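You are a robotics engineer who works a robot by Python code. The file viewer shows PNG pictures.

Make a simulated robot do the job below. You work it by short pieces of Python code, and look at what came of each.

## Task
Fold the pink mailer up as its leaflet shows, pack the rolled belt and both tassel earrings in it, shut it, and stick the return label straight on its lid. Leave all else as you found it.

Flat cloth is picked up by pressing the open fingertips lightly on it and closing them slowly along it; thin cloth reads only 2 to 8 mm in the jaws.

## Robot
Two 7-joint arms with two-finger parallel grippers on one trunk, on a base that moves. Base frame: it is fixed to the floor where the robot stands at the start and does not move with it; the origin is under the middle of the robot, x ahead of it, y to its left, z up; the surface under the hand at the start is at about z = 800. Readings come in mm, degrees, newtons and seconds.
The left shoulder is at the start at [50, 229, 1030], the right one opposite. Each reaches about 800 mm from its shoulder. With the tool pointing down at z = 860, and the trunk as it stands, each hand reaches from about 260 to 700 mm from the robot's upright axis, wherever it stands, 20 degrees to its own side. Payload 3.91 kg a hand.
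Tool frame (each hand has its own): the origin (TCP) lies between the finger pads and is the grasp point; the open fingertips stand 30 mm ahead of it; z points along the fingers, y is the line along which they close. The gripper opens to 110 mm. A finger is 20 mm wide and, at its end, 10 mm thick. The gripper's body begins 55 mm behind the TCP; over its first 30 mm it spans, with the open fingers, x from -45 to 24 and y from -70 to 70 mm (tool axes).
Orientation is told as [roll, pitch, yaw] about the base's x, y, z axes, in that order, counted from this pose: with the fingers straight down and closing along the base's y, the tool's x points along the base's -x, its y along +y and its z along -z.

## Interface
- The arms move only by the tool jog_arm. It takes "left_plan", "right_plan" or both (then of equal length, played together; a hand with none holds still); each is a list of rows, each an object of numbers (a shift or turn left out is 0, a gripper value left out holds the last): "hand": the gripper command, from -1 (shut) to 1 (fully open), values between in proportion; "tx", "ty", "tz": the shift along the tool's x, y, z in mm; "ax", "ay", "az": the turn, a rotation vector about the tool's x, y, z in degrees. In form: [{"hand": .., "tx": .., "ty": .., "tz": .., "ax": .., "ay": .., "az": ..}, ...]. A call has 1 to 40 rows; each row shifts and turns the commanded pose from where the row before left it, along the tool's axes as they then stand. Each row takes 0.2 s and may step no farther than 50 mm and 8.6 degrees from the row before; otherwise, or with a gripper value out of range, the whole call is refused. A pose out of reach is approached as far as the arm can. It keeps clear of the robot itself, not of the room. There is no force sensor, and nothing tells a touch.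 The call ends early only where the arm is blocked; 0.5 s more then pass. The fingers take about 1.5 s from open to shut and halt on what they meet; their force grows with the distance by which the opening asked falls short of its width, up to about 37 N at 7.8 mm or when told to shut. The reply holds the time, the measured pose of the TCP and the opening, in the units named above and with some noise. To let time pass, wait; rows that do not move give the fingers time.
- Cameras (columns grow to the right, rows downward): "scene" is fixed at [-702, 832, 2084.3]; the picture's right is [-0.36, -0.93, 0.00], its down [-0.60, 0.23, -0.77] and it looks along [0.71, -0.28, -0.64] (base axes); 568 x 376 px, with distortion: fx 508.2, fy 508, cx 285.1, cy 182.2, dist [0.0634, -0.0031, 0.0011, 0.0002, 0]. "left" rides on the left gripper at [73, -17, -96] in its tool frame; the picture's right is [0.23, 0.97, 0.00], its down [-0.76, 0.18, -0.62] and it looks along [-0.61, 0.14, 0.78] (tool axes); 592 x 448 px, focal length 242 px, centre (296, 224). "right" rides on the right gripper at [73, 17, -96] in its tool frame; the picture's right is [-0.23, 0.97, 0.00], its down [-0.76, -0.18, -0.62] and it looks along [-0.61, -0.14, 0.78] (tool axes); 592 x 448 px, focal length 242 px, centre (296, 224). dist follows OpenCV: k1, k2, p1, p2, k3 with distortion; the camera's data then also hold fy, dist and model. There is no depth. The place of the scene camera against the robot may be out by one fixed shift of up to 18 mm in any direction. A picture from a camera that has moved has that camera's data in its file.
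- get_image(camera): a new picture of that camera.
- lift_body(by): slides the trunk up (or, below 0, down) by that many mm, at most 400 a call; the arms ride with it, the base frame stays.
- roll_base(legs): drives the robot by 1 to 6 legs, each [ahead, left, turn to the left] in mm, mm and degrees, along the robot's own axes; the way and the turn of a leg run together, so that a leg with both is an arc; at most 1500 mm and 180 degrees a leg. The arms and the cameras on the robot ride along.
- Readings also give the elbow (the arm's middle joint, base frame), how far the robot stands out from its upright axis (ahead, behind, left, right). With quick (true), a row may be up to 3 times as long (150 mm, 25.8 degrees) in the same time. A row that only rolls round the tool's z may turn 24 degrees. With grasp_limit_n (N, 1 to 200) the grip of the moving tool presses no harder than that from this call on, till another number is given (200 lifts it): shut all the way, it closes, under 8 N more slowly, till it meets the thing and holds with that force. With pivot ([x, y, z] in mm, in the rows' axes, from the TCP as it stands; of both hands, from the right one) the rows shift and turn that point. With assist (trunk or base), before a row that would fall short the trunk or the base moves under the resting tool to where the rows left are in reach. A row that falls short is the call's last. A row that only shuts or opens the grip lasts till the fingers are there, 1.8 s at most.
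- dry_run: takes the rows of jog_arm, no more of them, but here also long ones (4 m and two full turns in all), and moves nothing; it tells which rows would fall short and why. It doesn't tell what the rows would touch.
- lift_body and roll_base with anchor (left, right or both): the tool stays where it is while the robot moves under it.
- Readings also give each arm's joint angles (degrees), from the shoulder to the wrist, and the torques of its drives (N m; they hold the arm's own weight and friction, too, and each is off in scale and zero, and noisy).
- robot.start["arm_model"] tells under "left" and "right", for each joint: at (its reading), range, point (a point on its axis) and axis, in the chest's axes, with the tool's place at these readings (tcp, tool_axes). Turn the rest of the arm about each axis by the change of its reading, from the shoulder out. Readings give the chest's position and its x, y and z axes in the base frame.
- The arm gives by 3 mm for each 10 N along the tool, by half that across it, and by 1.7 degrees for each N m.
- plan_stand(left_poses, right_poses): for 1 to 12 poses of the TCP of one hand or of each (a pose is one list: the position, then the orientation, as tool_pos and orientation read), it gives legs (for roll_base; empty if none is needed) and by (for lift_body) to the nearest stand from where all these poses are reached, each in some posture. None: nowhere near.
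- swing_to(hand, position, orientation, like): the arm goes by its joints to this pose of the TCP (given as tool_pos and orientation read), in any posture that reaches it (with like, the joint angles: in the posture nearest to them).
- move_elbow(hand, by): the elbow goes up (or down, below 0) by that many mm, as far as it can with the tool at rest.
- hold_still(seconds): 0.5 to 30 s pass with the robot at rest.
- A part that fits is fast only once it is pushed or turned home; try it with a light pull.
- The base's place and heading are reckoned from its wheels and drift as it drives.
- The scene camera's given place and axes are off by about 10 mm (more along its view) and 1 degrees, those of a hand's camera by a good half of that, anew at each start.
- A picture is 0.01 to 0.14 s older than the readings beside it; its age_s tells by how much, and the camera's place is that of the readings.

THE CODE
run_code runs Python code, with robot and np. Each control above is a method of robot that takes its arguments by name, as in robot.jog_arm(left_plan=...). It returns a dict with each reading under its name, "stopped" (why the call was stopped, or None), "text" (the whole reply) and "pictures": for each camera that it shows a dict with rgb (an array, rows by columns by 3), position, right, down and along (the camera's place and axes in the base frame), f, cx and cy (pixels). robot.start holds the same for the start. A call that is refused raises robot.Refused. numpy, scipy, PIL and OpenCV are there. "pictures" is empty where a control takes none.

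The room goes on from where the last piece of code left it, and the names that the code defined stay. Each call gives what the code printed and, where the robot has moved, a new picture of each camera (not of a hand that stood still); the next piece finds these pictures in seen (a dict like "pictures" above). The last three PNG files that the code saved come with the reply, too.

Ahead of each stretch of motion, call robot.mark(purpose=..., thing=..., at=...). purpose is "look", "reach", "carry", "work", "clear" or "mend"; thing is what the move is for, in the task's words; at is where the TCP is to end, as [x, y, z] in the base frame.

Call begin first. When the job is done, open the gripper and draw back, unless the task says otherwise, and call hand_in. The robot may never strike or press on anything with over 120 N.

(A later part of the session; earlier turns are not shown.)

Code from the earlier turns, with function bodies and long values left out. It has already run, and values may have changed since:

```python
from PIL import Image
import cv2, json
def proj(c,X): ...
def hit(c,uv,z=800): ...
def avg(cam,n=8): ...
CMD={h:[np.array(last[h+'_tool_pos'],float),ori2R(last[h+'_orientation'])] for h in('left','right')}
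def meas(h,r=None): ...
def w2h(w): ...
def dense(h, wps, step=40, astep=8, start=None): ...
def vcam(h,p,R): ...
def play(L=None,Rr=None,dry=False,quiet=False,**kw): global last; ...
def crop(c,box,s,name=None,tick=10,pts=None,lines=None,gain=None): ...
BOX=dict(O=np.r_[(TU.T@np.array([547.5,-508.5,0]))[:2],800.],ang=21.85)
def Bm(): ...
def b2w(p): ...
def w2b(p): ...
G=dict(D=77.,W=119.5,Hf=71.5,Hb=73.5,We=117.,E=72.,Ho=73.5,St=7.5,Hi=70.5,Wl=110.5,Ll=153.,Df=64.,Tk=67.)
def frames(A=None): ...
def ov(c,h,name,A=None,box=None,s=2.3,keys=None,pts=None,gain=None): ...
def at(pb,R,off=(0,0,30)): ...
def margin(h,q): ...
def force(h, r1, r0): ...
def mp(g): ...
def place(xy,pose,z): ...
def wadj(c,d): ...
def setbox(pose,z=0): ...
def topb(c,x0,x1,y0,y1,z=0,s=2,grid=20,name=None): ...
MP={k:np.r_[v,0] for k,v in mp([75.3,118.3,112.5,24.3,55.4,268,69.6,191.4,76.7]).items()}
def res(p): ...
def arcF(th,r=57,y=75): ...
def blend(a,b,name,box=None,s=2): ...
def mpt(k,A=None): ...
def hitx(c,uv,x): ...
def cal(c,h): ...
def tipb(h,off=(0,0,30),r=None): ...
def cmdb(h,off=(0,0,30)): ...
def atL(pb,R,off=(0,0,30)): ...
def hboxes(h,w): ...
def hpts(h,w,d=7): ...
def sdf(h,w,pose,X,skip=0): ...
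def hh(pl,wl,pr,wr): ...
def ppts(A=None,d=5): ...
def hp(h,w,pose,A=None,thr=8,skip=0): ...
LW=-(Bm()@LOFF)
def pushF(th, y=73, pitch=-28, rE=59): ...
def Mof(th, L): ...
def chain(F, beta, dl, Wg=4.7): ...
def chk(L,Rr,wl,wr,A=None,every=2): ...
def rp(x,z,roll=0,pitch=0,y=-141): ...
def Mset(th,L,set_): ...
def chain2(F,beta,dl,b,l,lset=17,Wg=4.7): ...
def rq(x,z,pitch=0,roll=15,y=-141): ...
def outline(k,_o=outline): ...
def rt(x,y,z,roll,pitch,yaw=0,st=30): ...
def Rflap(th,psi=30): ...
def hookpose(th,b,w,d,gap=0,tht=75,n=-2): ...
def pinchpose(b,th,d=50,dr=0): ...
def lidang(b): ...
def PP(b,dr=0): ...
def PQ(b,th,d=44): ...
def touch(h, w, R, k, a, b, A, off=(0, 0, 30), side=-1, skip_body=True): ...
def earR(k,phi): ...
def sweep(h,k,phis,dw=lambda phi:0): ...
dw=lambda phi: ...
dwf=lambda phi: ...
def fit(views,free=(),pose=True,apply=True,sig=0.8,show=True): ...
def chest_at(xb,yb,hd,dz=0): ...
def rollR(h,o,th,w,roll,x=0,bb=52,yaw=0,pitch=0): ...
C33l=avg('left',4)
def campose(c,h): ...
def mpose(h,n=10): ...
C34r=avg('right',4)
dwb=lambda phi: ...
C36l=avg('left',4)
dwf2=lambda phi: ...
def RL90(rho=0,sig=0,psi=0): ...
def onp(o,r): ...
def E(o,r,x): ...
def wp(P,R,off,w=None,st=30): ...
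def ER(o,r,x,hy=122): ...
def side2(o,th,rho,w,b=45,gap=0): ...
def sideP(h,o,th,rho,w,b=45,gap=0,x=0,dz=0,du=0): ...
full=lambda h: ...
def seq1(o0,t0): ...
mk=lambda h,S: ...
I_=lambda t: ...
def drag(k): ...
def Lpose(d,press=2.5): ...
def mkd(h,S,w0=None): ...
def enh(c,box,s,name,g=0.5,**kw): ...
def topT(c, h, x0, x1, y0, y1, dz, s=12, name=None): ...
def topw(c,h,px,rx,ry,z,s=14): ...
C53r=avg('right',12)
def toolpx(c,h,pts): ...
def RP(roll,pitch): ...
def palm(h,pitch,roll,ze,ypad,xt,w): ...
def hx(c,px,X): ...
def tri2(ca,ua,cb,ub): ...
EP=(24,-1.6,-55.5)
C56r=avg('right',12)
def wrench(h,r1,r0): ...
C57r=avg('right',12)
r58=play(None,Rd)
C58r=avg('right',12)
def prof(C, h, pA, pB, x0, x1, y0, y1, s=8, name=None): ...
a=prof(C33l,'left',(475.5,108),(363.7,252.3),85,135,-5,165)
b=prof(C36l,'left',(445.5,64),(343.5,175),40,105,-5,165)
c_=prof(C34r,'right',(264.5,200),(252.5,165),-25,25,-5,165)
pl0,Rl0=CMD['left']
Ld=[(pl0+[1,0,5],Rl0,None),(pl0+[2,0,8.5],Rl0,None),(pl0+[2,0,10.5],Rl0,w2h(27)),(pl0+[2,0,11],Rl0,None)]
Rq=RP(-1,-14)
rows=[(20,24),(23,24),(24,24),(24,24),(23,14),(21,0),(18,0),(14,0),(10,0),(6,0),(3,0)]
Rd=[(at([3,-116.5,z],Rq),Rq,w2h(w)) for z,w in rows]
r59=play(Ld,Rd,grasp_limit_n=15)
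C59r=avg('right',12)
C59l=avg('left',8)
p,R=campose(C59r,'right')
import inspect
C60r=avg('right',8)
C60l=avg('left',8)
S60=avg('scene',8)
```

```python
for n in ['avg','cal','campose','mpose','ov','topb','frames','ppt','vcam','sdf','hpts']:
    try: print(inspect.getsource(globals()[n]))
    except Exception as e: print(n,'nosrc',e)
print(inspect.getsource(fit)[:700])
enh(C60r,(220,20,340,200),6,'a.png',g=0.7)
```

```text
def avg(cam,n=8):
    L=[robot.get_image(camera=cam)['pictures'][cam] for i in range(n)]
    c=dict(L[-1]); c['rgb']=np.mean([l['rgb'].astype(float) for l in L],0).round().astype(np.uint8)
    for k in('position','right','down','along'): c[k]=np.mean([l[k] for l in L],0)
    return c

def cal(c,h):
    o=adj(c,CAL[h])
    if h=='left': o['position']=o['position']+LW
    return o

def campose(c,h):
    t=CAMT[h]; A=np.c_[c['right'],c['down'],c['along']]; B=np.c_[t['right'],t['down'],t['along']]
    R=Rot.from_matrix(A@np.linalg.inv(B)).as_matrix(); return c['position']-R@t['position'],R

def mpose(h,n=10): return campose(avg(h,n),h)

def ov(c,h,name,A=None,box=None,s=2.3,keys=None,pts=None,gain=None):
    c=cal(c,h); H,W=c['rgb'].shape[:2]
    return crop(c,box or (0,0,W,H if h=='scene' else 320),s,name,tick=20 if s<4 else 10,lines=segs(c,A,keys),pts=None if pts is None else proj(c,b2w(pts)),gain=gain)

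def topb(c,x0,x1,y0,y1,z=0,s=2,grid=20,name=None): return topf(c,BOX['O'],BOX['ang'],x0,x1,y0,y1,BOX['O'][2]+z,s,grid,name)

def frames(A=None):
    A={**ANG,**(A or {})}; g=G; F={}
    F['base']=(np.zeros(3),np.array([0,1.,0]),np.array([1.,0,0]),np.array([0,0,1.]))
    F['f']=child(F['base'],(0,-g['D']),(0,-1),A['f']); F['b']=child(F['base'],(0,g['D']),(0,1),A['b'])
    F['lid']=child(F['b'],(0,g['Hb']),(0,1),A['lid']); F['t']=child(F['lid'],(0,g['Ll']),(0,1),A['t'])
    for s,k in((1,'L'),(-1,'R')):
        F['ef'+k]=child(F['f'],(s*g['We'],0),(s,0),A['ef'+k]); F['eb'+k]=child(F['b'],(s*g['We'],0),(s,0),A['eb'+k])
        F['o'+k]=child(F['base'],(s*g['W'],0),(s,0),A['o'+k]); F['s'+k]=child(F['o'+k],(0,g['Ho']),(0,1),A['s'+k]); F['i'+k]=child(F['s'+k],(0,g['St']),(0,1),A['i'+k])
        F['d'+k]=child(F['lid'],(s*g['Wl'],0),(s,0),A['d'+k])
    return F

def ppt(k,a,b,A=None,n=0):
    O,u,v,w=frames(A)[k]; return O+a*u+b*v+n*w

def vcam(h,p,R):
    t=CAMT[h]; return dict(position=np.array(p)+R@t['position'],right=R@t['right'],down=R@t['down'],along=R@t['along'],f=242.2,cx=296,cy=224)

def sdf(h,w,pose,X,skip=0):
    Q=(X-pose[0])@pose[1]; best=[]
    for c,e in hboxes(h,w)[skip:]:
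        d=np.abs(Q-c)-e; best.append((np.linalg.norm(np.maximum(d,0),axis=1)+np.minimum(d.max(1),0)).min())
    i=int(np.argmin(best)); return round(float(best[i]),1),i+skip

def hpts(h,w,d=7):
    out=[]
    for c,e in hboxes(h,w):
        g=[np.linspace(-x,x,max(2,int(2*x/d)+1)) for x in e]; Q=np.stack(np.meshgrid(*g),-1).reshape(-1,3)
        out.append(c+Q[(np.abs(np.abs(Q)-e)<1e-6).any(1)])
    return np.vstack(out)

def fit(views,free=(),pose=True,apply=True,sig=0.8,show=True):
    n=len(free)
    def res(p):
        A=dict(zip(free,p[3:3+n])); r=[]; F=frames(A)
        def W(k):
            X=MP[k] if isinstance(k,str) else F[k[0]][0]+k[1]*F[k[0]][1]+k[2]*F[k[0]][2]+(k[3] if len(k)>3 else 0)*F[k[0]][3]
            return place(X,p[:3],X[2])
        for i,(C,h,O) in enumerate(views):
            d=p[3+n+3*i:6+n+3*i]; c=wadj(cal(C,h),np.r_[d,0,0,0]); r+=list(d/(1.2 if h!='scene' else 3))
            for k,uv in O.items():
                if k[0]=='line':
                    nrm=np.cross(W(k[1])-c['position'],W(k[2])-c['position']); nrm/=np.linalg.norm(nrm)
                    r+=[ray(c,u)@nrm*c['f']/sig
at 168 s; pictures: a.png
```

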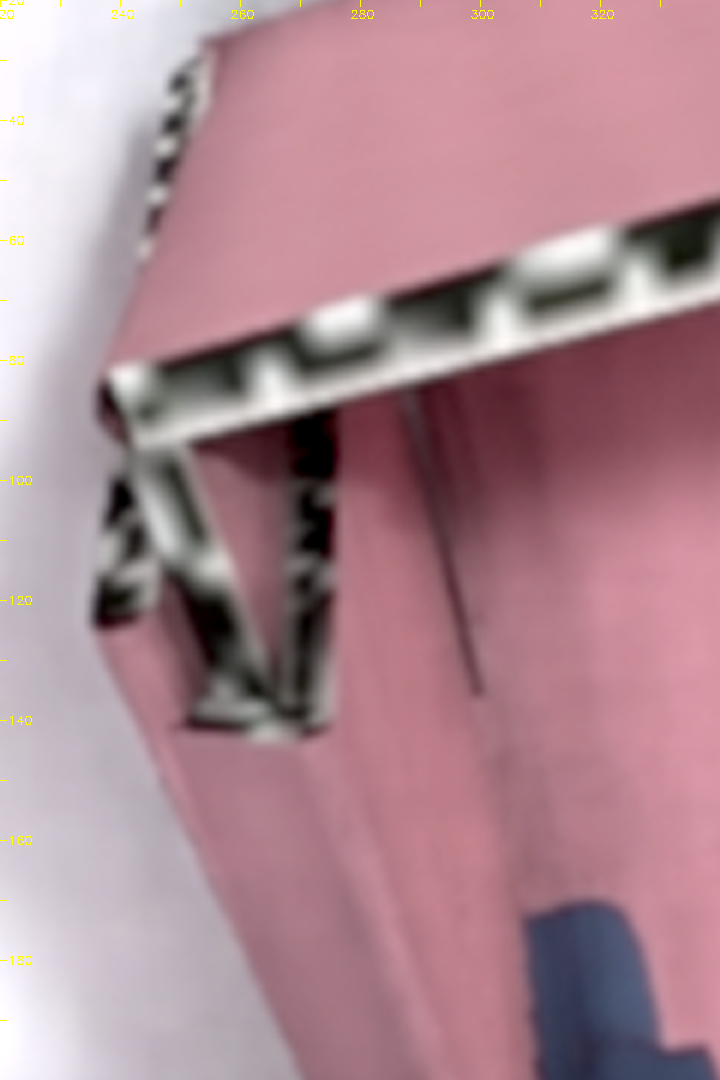

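```python
print(cmdb('right'),cmdb('left'))
Rr_=CMD['right'][1]
p1=at([3,-116.5,12],Rr_); p2=at([3,-113.5,13],Rr_)
robot.mark(purpose='work',thing='right inner wall of the pink mailer: ease off and check that its tabs hold',at=p2.tolist())
rows=[(p1,Rr_,None),(p1,Rr_,w2h(24)),(p2,Rr_,w2h(24))]
r60=play(None,rows)
C61r=avg('right',8)
enh(C61r,(220,20,360,260),5,'a.png',g=0.7)
print(tipb('right'))
```

```text
[   3.  -116.5    3. ] [ -0.19698132 110.29851924  63.04041551]
left pos [ 628.7 -164.9  897.5] ori [0.0, 0.0, 101.8] w 27.4 | err [1.8 0.4 2.9] [ 0.   0.  -0.3] q [102, 32, -116, 102, 96, -68, 157]
right pos [ 667.7 -385.1  846.1] ori [-0.9, -14.2, 11.8] w 23.9 | err [-1.   2.1  0.6] [ 0.2 -0.2 -0.1] q [65, 32, -82, 107, -126, 87, -107]
t 170.4 stopped None chest [211.6, -376.0, 1150.9]
[   2.57220582 -111.177829     13.63463696]
at 170 s; pictures: scene, right, a.png
```

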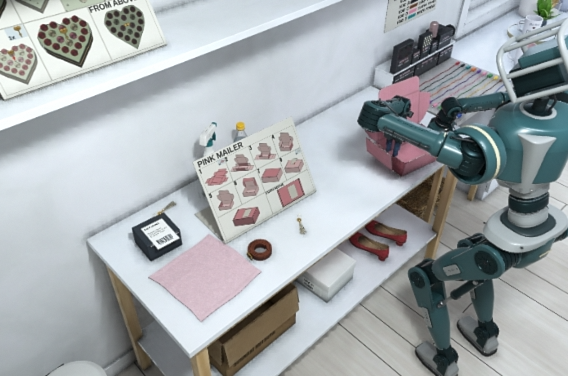

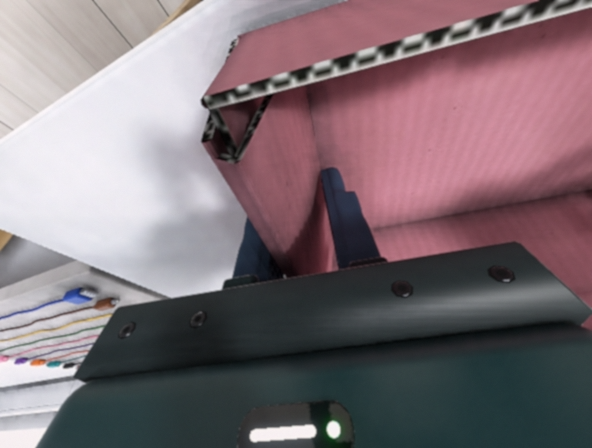

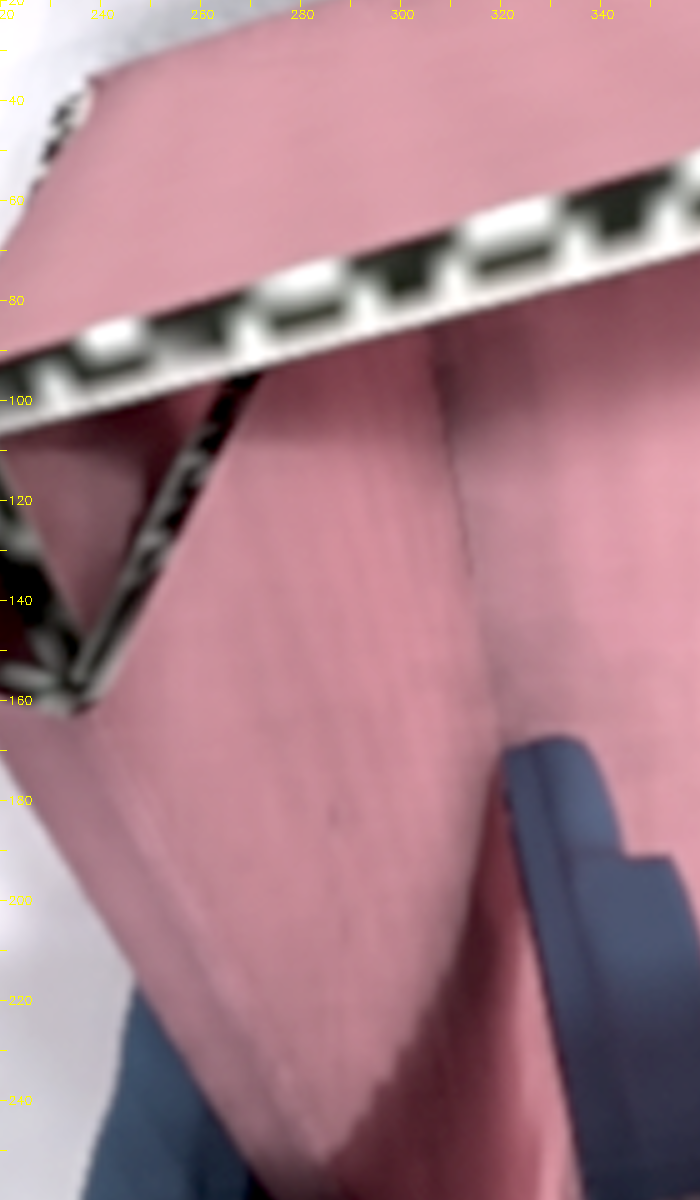

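```python
def tipc(c,h,off=(0,0,30)):
    p,R=campose(c,h); return w2b(p+R@np.array(off,float)+(LW if h=='left' else 0))
print('clamped tip',tipc(C60r,'right'),'open',tipc(C61r,'right'),cmdb('right'))
for ze in (78,72,51):
    P_=palm('right',-36,4,ze,112.5,32,13)
    print(ze,'tip',w2b(P_[0]+P_[1]@[0,0,30]).round(1),'corner',w2b(P_[0]+P_[1]@[10,6.5,30]).round(1),'edge',w2b(P_[0]+P_[1]@EP).round(1),'cam',w2b(vcam('right',*P_)['position']).round(1))
    print(hp('right',13,P_,{'f':86,'b':84},skip=0))
ov(C60r,'right','a.png',A={'f':86,'b':84})
ov(C60l,'left','b.png',A={'f':86,'b':84,'efL':79,'ebL':79})
```

```text
clamped tip [   3.7897883  -116.33989925   16.67648806] open [   2.72503899 -113.02489264   13.1213653 ] [   3.  -113.5   13. ]
78 tip [  40.1 -118.6   23.4] corner [  32.  -112.5   17. ] edge [ -29.6 -116.3   78.4] cam [-93.  -97.5  81.1]
{'f': (2.3, 7), 'efR': (6.6, 7), 'ebR': (4.3, 0), 'oR': (0.9, 3), 'sR': (1.9, 3), 'iR': (-0.5, 0)}
72 tip [  40.1 -118.6   17.4] corner [  32.  -112.5   11. ] edge [ -29.6 -116.3   72.4] cam [-93.  -97.5  75.1]
{'f': (-2.3, 7), 'efR': (2.0, 7), 'ebR': (4.3, 0), 'oR': (-0.2, 4), 'sR': (-0.6, 4), 'iR': (-0.8, 0)}
51 tip [  40.1 -118.6   -3.6] corner [  32.  -112.5  -10. ] edge [ -29.6 -116.3   51.4] cam [-93.  -97.5  54.1]
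{'base': (-3.5, 0), 'f': (-10.7, 8), 'efR': (-10.9, 4), 'ebR': (4.2, 3), 'oR': (-14.2, 4), 'sR': (-14.7, 4), 'iR': (-15.0, 4), 'table': np.float64(-8.7)}
at 170 s; pictures: a.png, b.png
```

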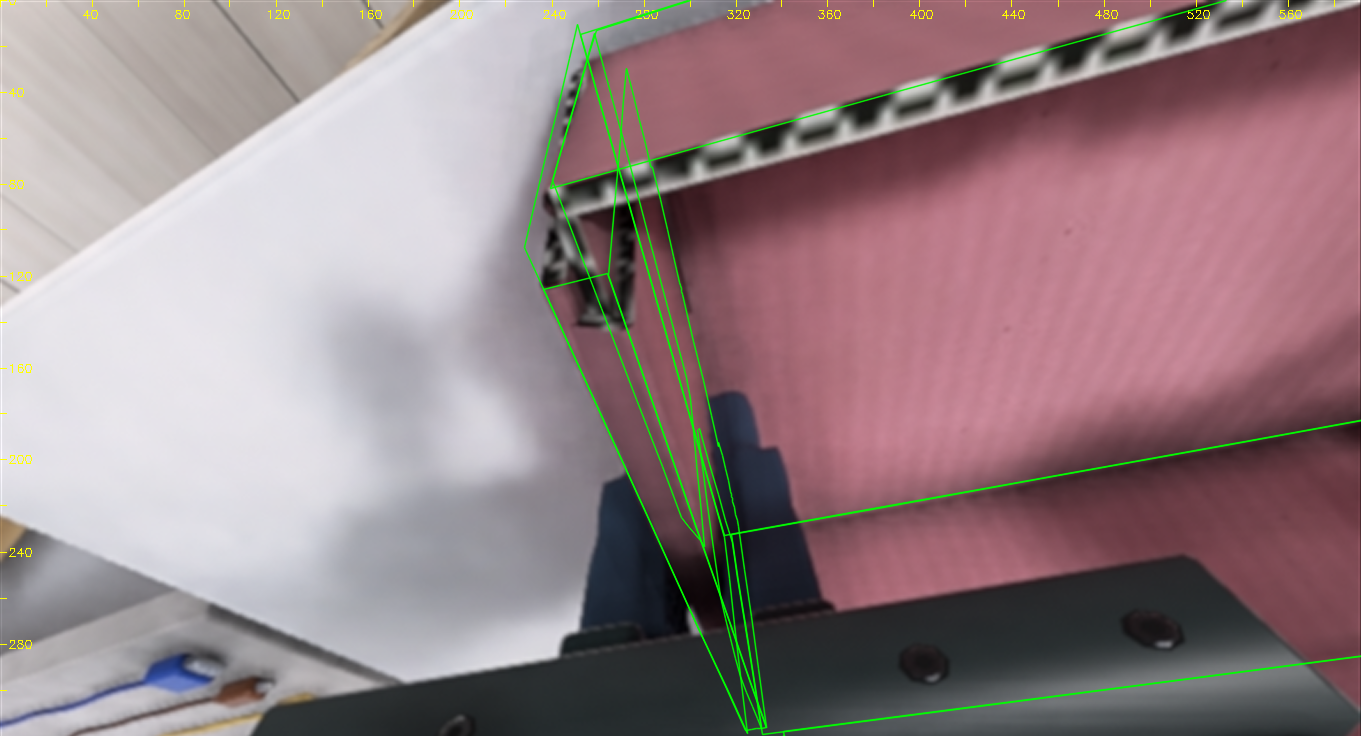

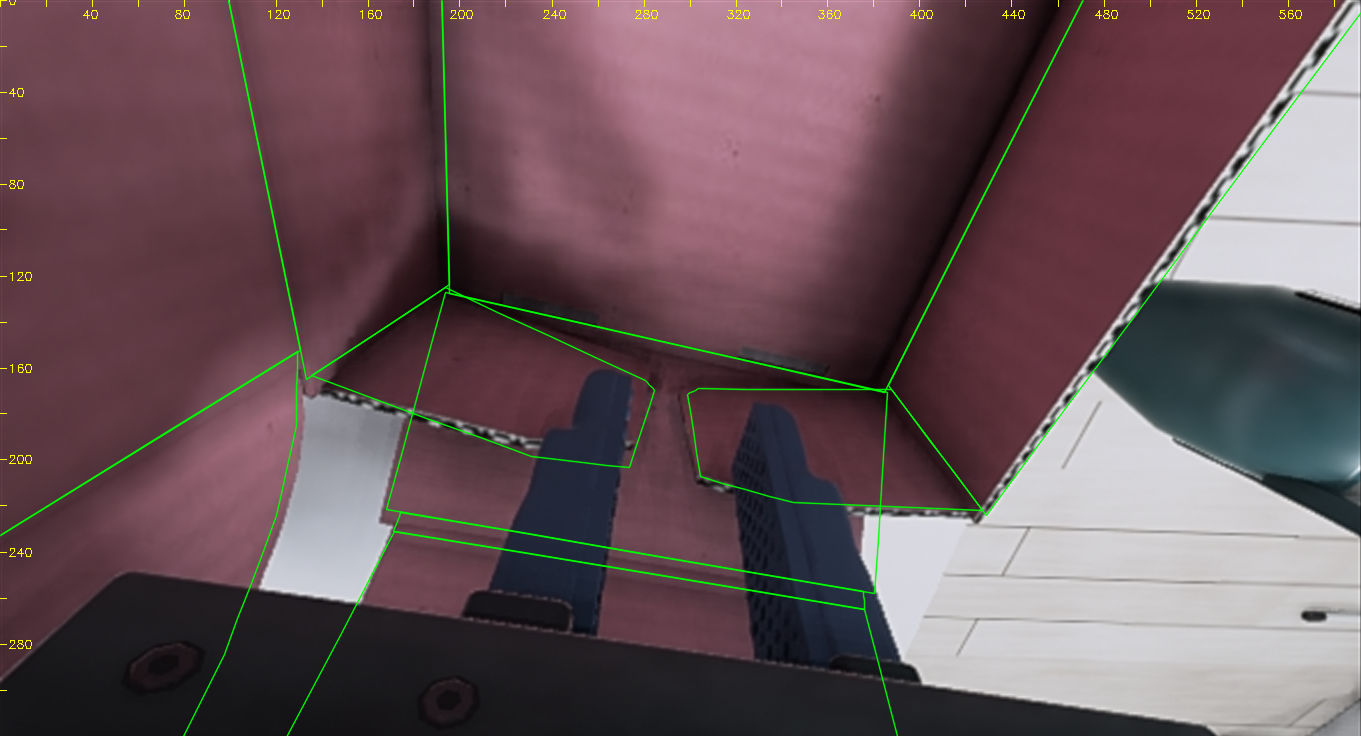

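```python
for k in('f','b','efL','ebL','oR','oL','iR'): print(k,[np.round(x,2).tolist() for x in frames()[k]])
print(outline('iR')); print(outline('sR')); print(outline('oR')); print(list(MP.items())[:60])
enh(C60l,(120,100,290,220),7,'a.png',g=0.7)
enh(C60l,(280,130,450,250),7,'b.png',g=0.7)
```

```text
f [[-75.4, 0.0, 0.0], [0.0, 1.0, 0.0], [-0.0, 0.0, 1.0], [1.0, 0.0, 0.0]]
b [[75.4, 0.0, 0.0], [0.0, 1.0, 0.0], [-0.02, 0.0, 1.0], [-1.0, -0.0, -0.02]]
efL [[-75.4, 115.7, 0.0], [-0.0, 0.0, 1.0], [1.0, -0.01, 0.0], [-0.01, -1.0, -0.0]]
ebL [[75.4, 115.7, 0.0], [-0.02, 0.0, 1.0], [-0.99, -0.14, -0.02], [0.14, -0.99, 0.0]]
oR [[0.0, -118.4, 0.0], [1.0, 0.0, 0.0], [0.0, -0.02, 1.0], [0.0, 1.0, 0.02]]
oL [[0.0, 118.4, 0.0], [1.0, 0.0, 0.0], [0.0, 0.62, 0.78], [0.0, -0.78, 0.62]]
iR [[0.0, -113.46, 72.3], [1.0, 0.0, 0.0], [0.0, 0.02, -1.0], [0.0, -1.0, -0.02]]
[(-72.5, 0), (72.5, 0), (69.6, 71.2), (54, 71.2), (52.5, 74.2), (27.5, 74.2), (26, 71.2), (-26, 71.2), (-27.5, 74.2), (-52.5, 74.2), (-54, 71.2), (-69.6, 71.2)]
[(-72.7, 0), (72.7, 0), (72.7, 6.2), (-72.7, 6.2)]
[(-76.7, 0), (76.7, 0), (76.7, 72.2), (-76.7, 72.2)]
[('bFL', array([-75.3, 118.3,   0. ])), ('bBL', array([ 75.3, 118.3,   0. ])), ('sLF1', array([-55.4, 112.5,   0. ])), ('sLF2', array([-24.3, 112.5,   0. ])), ('sLB1', array([ 24.3, 112.5,   0. ])), ('sLB2', array([ 55.4, 112.5,   0. ])), ('liF', array([-69.6, 268. ,   0. ])), ('liB', array([ 69.6, 268. ,   0. ])), ('loF', array([-76.7, 191.4,   0. ])), ('bFR', array([ -75.3, -118.3,    0. ])), ('bBR', array([  75.3, -118.3,    0. ])), ('sRF1', array([ -55.4, -112.5,    0. ])), ('sRF2', array([ -24.3, -112.5,    0. ])), ('sRB1', array([  24.3, -112.5,    0. ])), ('sRB2', array([  55.4, -112.5,    0. ])), ('riF', array([ -69.6, -268. ,    0. ])), ('riB', array([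  69.6, -268. ,    0. ])), ('roF', array([ -76.7, -191.4,    0. ])), ('fwR', array([-147.4, -115.7,    0. ])), ('fwL', array([-147.4,  115.7,    0. ])), ('lfe2', array([-129.6,  187.7,    0. ])), ('dL1', array([212. , 170.5,   0. ])), ('dR1', array([ 212. , -170.5,    0. ])), ('dL2', array([265. , 170.5,   0. ])), ('dR2', array([ 265. , -170.5,    0. ])), ('dR3', array([ 287.3, -109.5,    0. ])), ('dL3', array([287.3, 109.5,   0. ]))]
at 170 s; pictures: a.png, b.png
```

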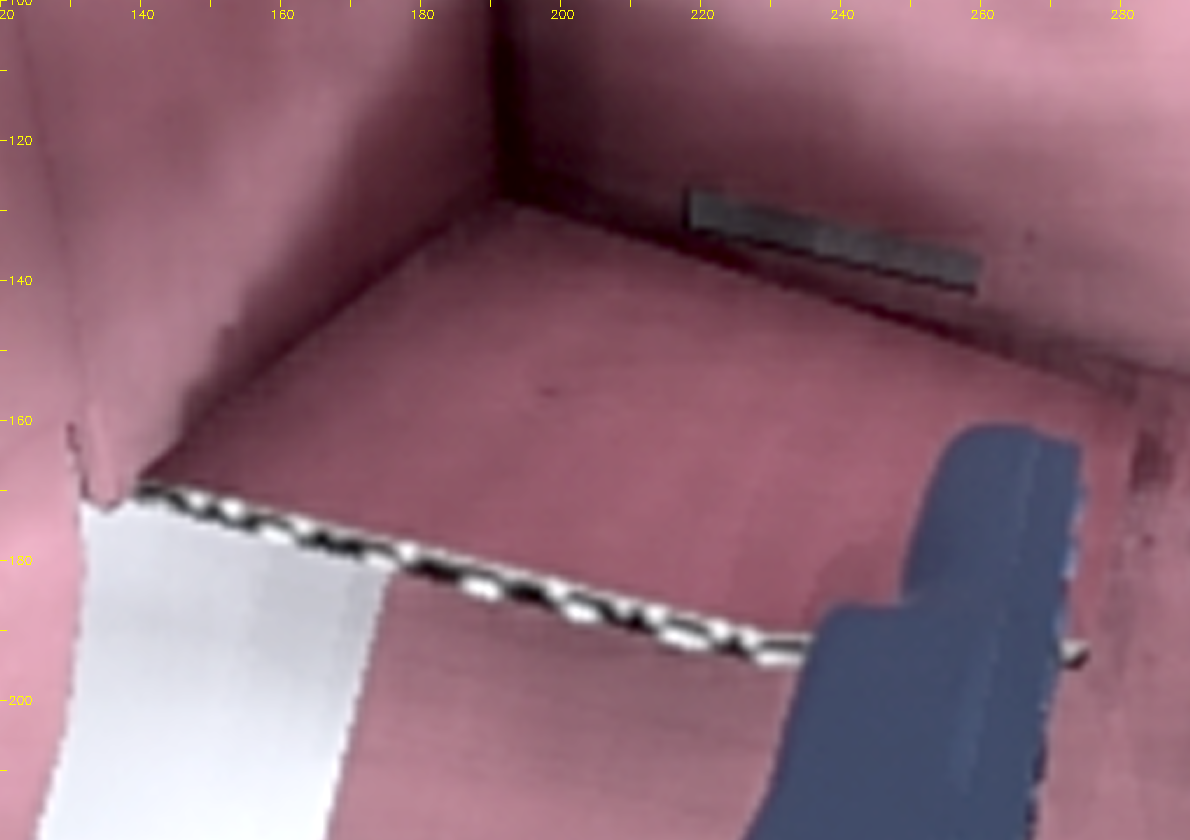

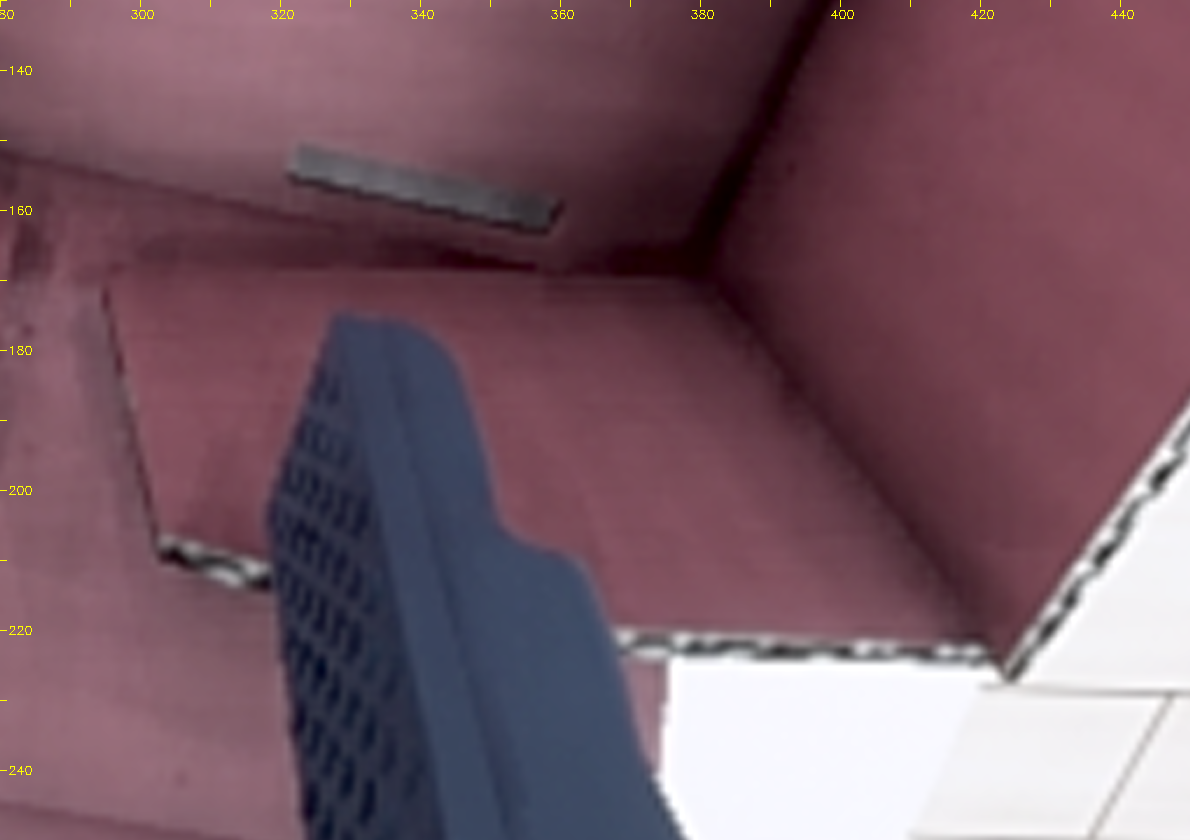

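```python
OL={'sLB2':(218,129.5),'sLB1':(259.5,139),'sLF2':(322,153),'sLF1':(359.5,161),('f',115.7,72,-1):(424,226),('b',115.7,71.7,-1):(135,172),
    ('line',('f',-50,72,-1),('f',100,72,-1)):[(450,191),(500,124),(570,25)],
    ('ebL',70,0,-1):(139.5,170),('efL',54.2,72,-1):(303,208.5),('ebL',54.2,72,-1):(275,194)}
OR={('f',-115.7,72,-1):(240.5,88),('line',('f',-50,72,-1),('f',100,72,-1)):[(330,64),(450,33.5),(560,5)],('line',('base',-100,75.4),('base',100,75.4)):[(360,226.5),(450,211),(560,191.5)],('oR',-76.7,0,-1):(252,28),('oR',-76.7,72.2,-1):(241,124)}
fit([(C60l,'left',OL),(C60r,'right',OR)],free=('f','b','efL','ebL','oR'),apply=True)
print(BOX)
ov(C60r,'right','a.png'); ov(C60l,'left','b.png')
print(cmdb('right'),cmdb('left'),tipc(C60r,'right'))
```

```text
pose [4.1 1.5 0.1] +- [1.3 2.  0.2] {'f': '84.4+-0.3', 'b': '87.6+-0.6', 'efL': '81.9+-0.6', 'ebL': '85.5+-0.7', 'oR': '90.8+-0.2'} cam [[0.5, -1.9, 0.9], [-0.5, 1.9, 1.0]]
res [ 0.7 -1.5  0.7  0.9 -0.6  1.1 -0.6 -0.4 -0.6 -1.  -0.1 -0.2  0.9 -0.  -1.8  0.1 -0.3  1.3 -0.6  1.5 -3.  -0.1  2.5  0.3 -0.7  1.5  0.8  0.3  1.2 -0.2  1.7
  2.6 -0.3  0.5  0.8 -0.2 -2.2  0.2  1.6  0.1  0.   0.  -0.1 -0.1 -0.1 -0.2  0. ]
{'O': array([ 653.63668232, -273.3622153 ,  803.38559049]), 'ang': np.float64(11.744654067903415)}
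[  -1.19151585 -115.04786681   13.        ] [ -4.12838655 108.75421694  63.04041551] [  -0.40502874 -117.88868207   16.67648806]
at 170 s; pictures: a.png, b.png
```

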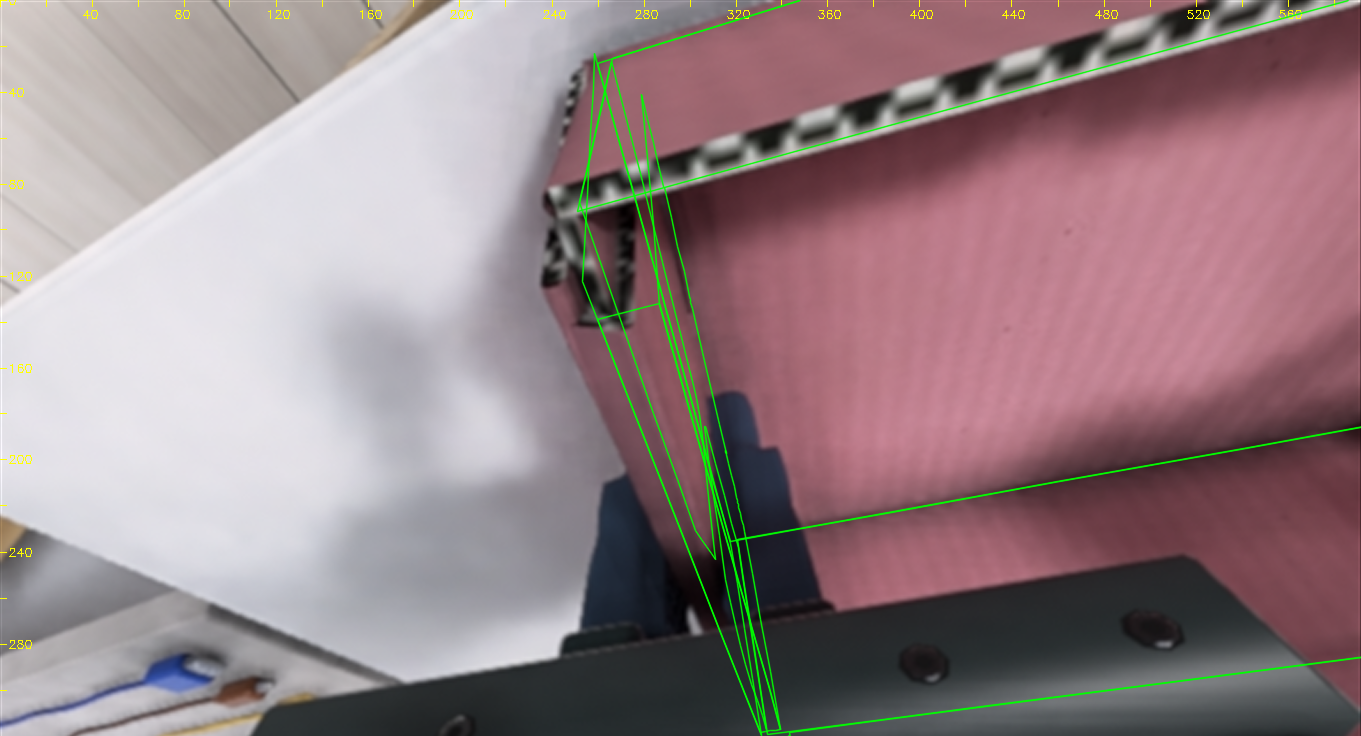

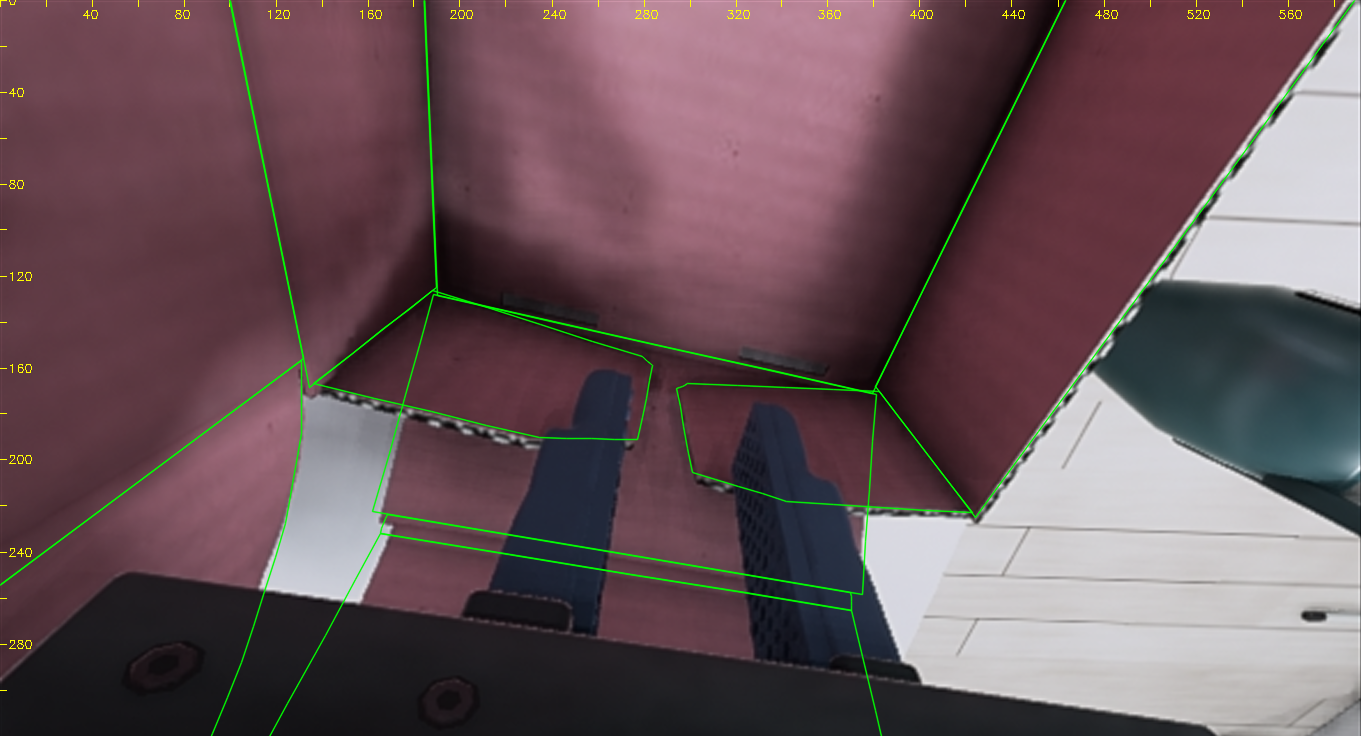

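```python
for i in range(44,61):
    r=globals().get('r%d'%i)
    if r is None or 'right_tool_pos' not in r: continue
    p,R=meas('right',r)
    print(i,r['time_s'],'tip',w2b(p+R@[0,0,30]).round(1),'edge',w2b(p+R@EP).round(1),'cam',w2b(vcam('right',p,R)['position']).round(0),r['right_orientation'],r['right_gripper_width'],np.round(r['right_joint torques'],1).tolist())
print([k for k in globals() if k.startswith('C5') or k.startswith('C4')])
```

```text
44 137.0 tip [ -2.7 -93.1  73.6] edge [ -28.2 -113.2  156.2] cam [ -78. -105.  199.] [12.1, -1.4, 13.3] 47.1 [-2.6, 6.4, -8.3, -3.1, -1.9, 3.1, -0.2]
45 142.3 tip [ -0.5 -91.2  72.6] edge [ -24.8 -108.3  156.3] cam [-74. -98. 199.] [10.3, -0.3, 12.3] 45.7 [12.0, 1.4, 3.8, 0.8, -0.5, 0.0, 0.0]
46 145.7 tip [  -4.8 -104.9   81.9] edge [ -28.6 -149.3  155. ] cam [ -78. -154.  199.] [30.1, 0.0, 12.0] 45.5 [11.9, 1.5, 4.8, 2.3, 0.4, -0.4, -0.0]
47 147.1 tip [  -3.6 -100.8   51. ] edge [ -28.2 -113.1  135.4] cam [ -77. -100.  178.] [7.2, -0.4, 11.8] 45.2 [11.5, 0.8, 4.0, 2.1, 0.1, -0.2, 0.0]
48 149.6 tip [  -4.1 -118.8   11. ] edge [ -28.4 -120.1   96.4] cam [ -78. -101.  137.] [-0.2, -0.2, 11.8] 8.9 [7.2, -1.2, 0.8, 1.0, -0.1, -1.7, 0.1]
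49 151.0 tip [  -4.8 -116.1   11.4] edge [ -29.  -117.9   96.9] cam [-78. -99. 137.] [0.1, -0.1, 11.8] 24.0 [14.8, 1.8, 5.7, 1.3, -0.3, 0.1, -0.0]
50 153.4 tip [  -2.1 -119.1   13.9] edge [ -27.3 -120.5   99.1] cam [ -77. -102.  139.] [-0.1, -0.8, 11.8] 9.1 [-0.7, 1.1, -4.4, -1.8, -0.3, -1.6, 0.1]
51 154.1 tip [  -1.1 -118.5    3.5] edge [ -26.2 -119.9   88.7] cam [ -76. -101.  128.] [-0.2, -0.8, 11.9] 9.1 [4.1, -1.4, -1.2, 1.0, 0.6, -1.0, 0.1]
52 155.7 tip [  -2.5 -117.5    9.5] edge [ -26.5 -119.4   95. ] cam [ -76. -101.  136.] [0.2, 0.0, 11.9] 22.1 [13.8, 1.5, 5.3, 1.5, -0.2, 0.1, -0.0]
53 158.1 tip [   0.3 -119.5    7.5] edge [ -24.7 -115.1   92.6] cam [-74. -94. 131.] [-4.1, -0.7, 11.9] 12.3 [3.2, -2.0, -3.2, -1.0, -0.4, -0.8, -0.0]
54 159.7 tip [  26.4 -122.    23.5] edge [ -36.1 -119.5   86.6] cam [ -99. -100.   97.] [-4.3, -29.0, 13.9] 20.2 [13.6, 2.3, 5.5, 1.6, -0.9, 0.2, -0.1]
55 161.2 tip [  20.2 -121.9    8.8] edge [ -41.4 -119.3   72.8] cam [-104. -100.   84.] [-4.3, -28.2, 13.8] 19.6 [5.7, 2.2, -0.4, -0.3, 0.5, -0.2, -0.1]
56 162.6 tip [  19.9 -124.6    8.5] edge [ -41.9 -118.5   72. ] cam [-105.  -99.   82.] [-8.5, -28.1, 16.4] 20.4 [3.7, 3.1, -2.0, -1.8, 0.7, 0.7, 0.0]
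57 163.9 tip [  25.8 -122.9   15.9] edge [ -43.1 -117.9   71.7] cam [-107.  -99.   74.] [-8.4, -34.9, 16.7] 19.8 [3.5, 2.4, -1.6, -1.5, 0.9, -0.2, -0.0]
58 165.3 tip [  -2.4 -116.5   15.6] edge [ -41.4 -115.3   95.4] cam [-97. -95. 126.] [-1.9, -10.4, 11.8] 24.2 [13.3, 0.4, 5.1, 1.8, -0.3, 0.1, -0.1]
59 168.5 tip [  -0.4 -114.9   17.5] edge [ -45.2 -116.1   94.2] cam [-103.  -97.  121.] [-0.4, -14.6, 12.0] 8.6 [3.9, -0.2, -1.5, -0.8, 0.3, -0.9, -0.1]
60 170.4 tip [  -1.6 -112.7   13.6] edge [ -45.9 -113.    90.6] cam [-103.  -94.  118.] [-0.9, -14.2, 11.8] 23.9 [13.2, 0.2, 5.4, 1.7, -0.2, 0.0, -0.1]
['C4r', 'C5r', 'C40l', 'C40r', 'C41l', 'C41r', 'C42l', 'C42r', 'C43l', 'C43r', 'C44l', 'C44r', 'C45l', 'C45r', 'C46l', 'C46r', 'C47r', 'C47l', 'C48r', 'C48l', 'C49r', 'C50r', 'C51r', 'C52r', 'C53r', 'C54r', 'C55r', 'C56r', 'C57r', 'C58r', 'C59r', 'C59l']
at 170 s; pictures: none, as the robot has not moved
```

```python
crop(C57r,(0,0,592,320),2.0,'a.png',tick=20)
enh(C57r,(200,60,400,300),4.5,'b.png',g=0.7)
enh(C56r,(200,60,400,300),4.5,'c.png',g=0.7)
```

```text
at 170 s; pictures: a.png, b.png, c.png
```

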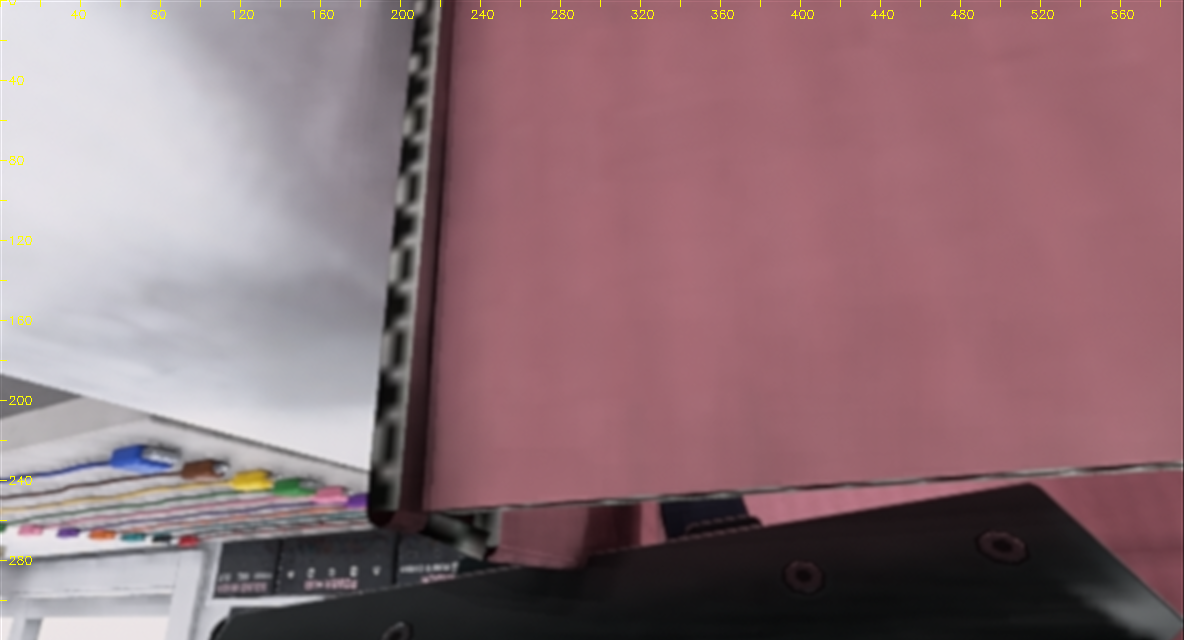

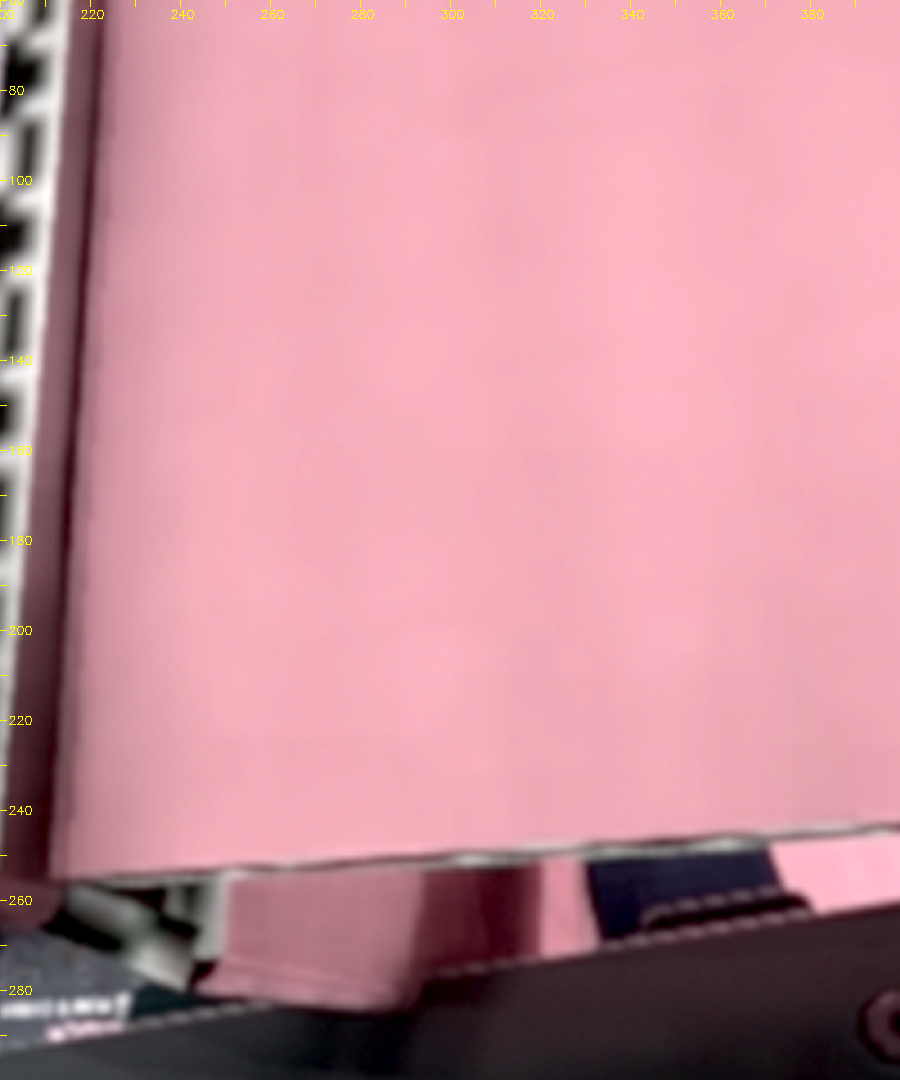

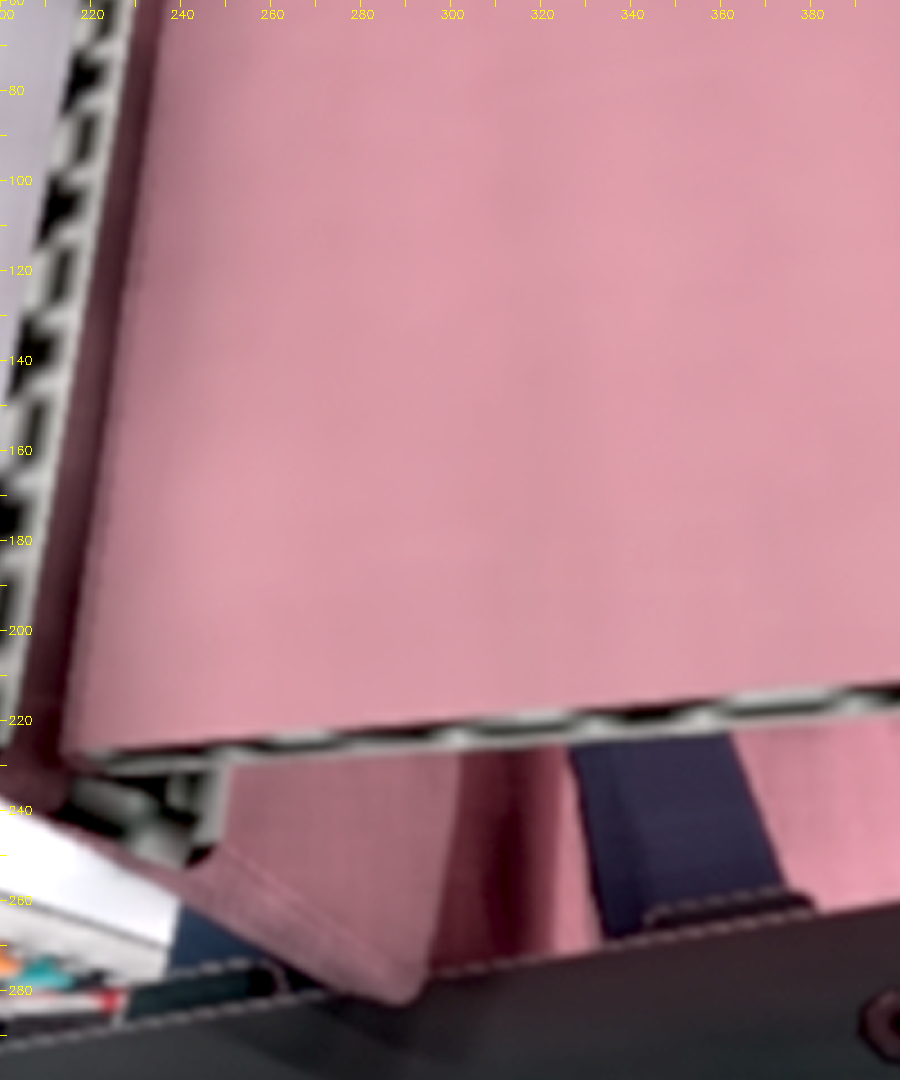

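```python
def endview(C,h,X,y0,y1,z0,z1,s=20):
    c=cal(C,h); ys=np.arange(y0,y1,1/s); zs=np.arange(z1,z0,-1/s); Yg,Zg=np.meshgrid(ys[::-1],zs)
    Pn=np.c_[np.full(Yg.size,X),Yg.ravel(),Zg.ravel()]
    uv=proj(c,b2w(Pn)).reshape(*Yg.shape,2).astype(np.float32)
    im=cv2.remap(C['rgb'],uv[...,0],uv[...,1],cv2.INTER_CUBIC).copy()
    for y in range(int(np.ceil(y0/5)*5),int(y1),5):
        x=int((y1-y)*s); cv2.line(im,(x,0),(x,8),(255,255,0),1); cv2.putText(im,str(y),(x-15,20),0,0.4,(255,255,0),1)
    for z in range(int(np.ceil(z0/5)*5),int(z1),5):
        y=int((z1-z)*s); cv2.line(im,(0,y),(8,y),(255,255,0),1); cv2.putText(im,str(z),(10,y+4),0,0.4,(255,255,0),1)
    return im
ims=[endview(C,'right',X,-126,-106,60,84) for C,X in((C56r,-76),(C57r,-76),(C58r,-74),(C60r,-72.7),(C61r,-72.7),(C53r,-72.7))]
Image.fromarray(np.vstack([np.hstack(ims[:3]),np.hstack(ims[3:])])).save('a.png')
```

```text
at 170 s; pictures: a.png
```

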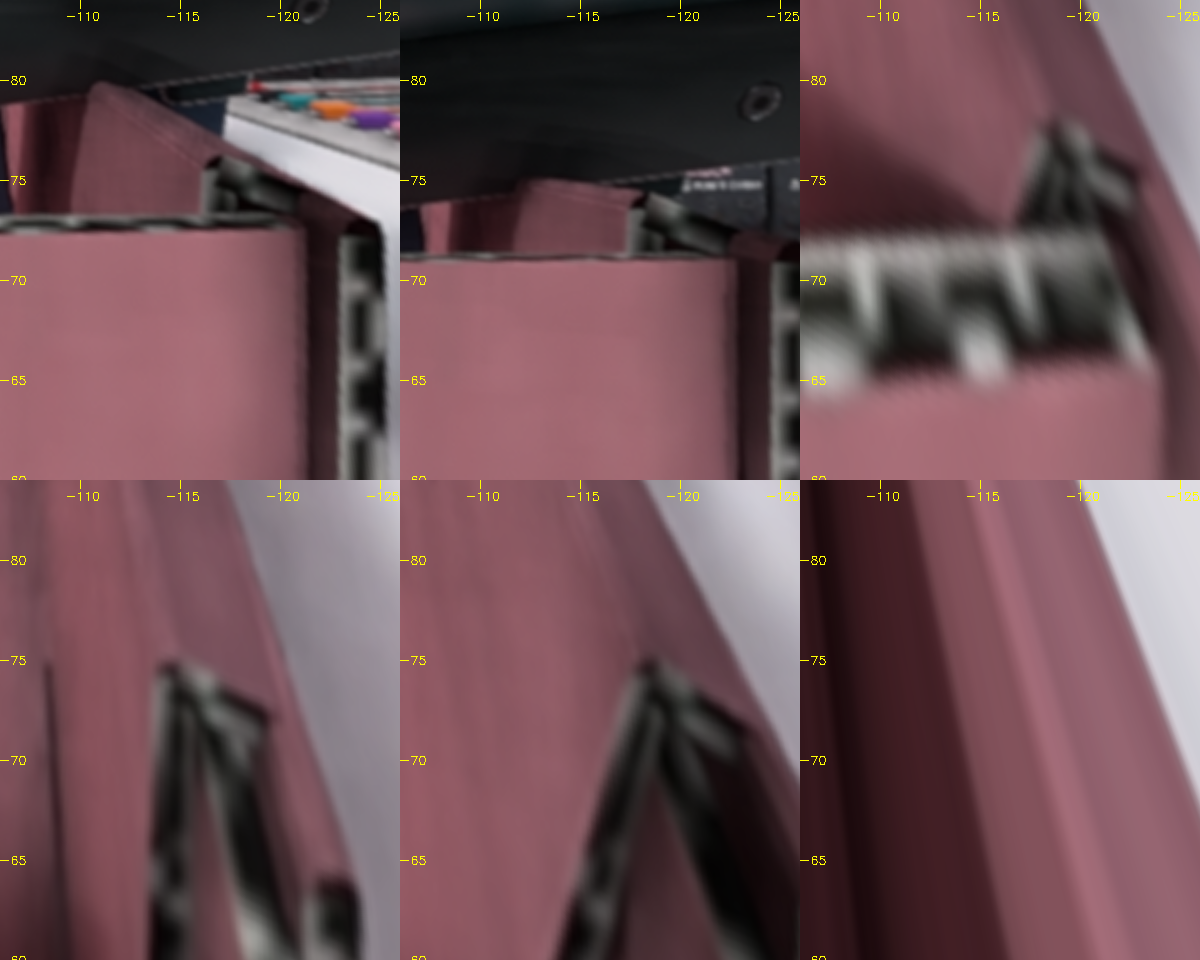

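```python
Pa=palm('right',-35,5,81,107,13,20)
Pb=palm('right',-35,5,79,114,13,14)
Pc=palm('right',-35,5,52,114,13,14)
for P_ in(Pa,Pb,Pc): print(w2b(P_[0]+P_[1]@[0,0,30]).round(1),w2b(P_[0]+P_[1]@EP).round(1),w2b(vcam('right',*P_)['position']).round(0))
rows=dense('right',[(Pa[0],Pa[1],None,20)])
rows+=[(Pb[0],Pb[1],-1),(Pb[0],Pb[1],-1)]
rows2=dense('right',[(Pc[0],Pc[1],None,7)],start=Pb)
print([hp('right',20,(q[0],q[1]),thr=3) for q in rows])
robot.mark(purpose='work',thing='right inner wall of the pink mailer: press it out against the ears and its top down',at=Pc[0].tolist())
r61=play(None,rows,grasp_limit_n=10)
r62=play(None,rows2)
C62r=avg('right',8)
print(wrench('right',r62,r61),tipc(C62r,'right'),tipc(C62r,'right',EP))
crop(C62r,(0,0,592,320),2.0,'a.png',tick=20)
Image.fromarray(np.hstack([endview(C57r,'right',-76,-128,-106,60,84),endview(C62r,'right',-72.7,-128,-106,60,84)])).save('b.png')
```

```text
[  21.2 -116.5   25.4] [ -47.5 -113.2   81.6] [-111.  -94.   85.]
[  21.2 -120.5   23.1] [ -47.5 -117.2   79.3] [-111.  -98.   83.]
[  21.2 -120.5   -3.9] [ -47.5 -117.2   52.3] [-111.  -98.   56.]
[{}, {}, {}, {'iR': (0.1, 0)}, {'iR': (0.1, 0)}]
left pos [ 628.7 -165.   897.5] ori [0.0, 0.0, 101.8] w 27.4 | err [1.8 0.3 2.9] [ 0.   0.  -0.3] q [101, 32, -116, 102, 96, -68, 158]
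right pos [ 681.7 -387.7  852.4] ori [-5.3, -35.1, 15.0] w 11.9 | err [0.1 0.7 1.4] [ 0.7 -0.1  0.2] q [63, 33, -88, 115, -152, 86, -99]
t 172.3 stopped None chest [210.6, -376.7, 1151.2]
left pos [ 627.3 -166.8  897.1] ori [-0.1, 0.0, 101.8] w 27.4 | err [ 0.4 -1.5  2.5] [ 0.  -0.1 -0.3] q [101, 32, -116, 102, 96, -68, 158]
right pos [ 680.4 -386.8  842.4] ori [-4.1, -34.1, 14.2] w 11.3 | err [-1.2  1.6 18.4] [1.4 1.1 0.1] q [62, 33, -88, 113, -151, 84, -99]
t 173.6 stopped None chest [209.3, -376.7, 1152.4]
(array([  5.2,   9.5, -38.6]), array([-0.83, -0.63, -0.29])) [  20.41139794 -119.12041866   14.16655443] [ -47.32330987 -117.02980727   71.58126249]
at 175 s; pictures: scene, right, a.png, b.png
```

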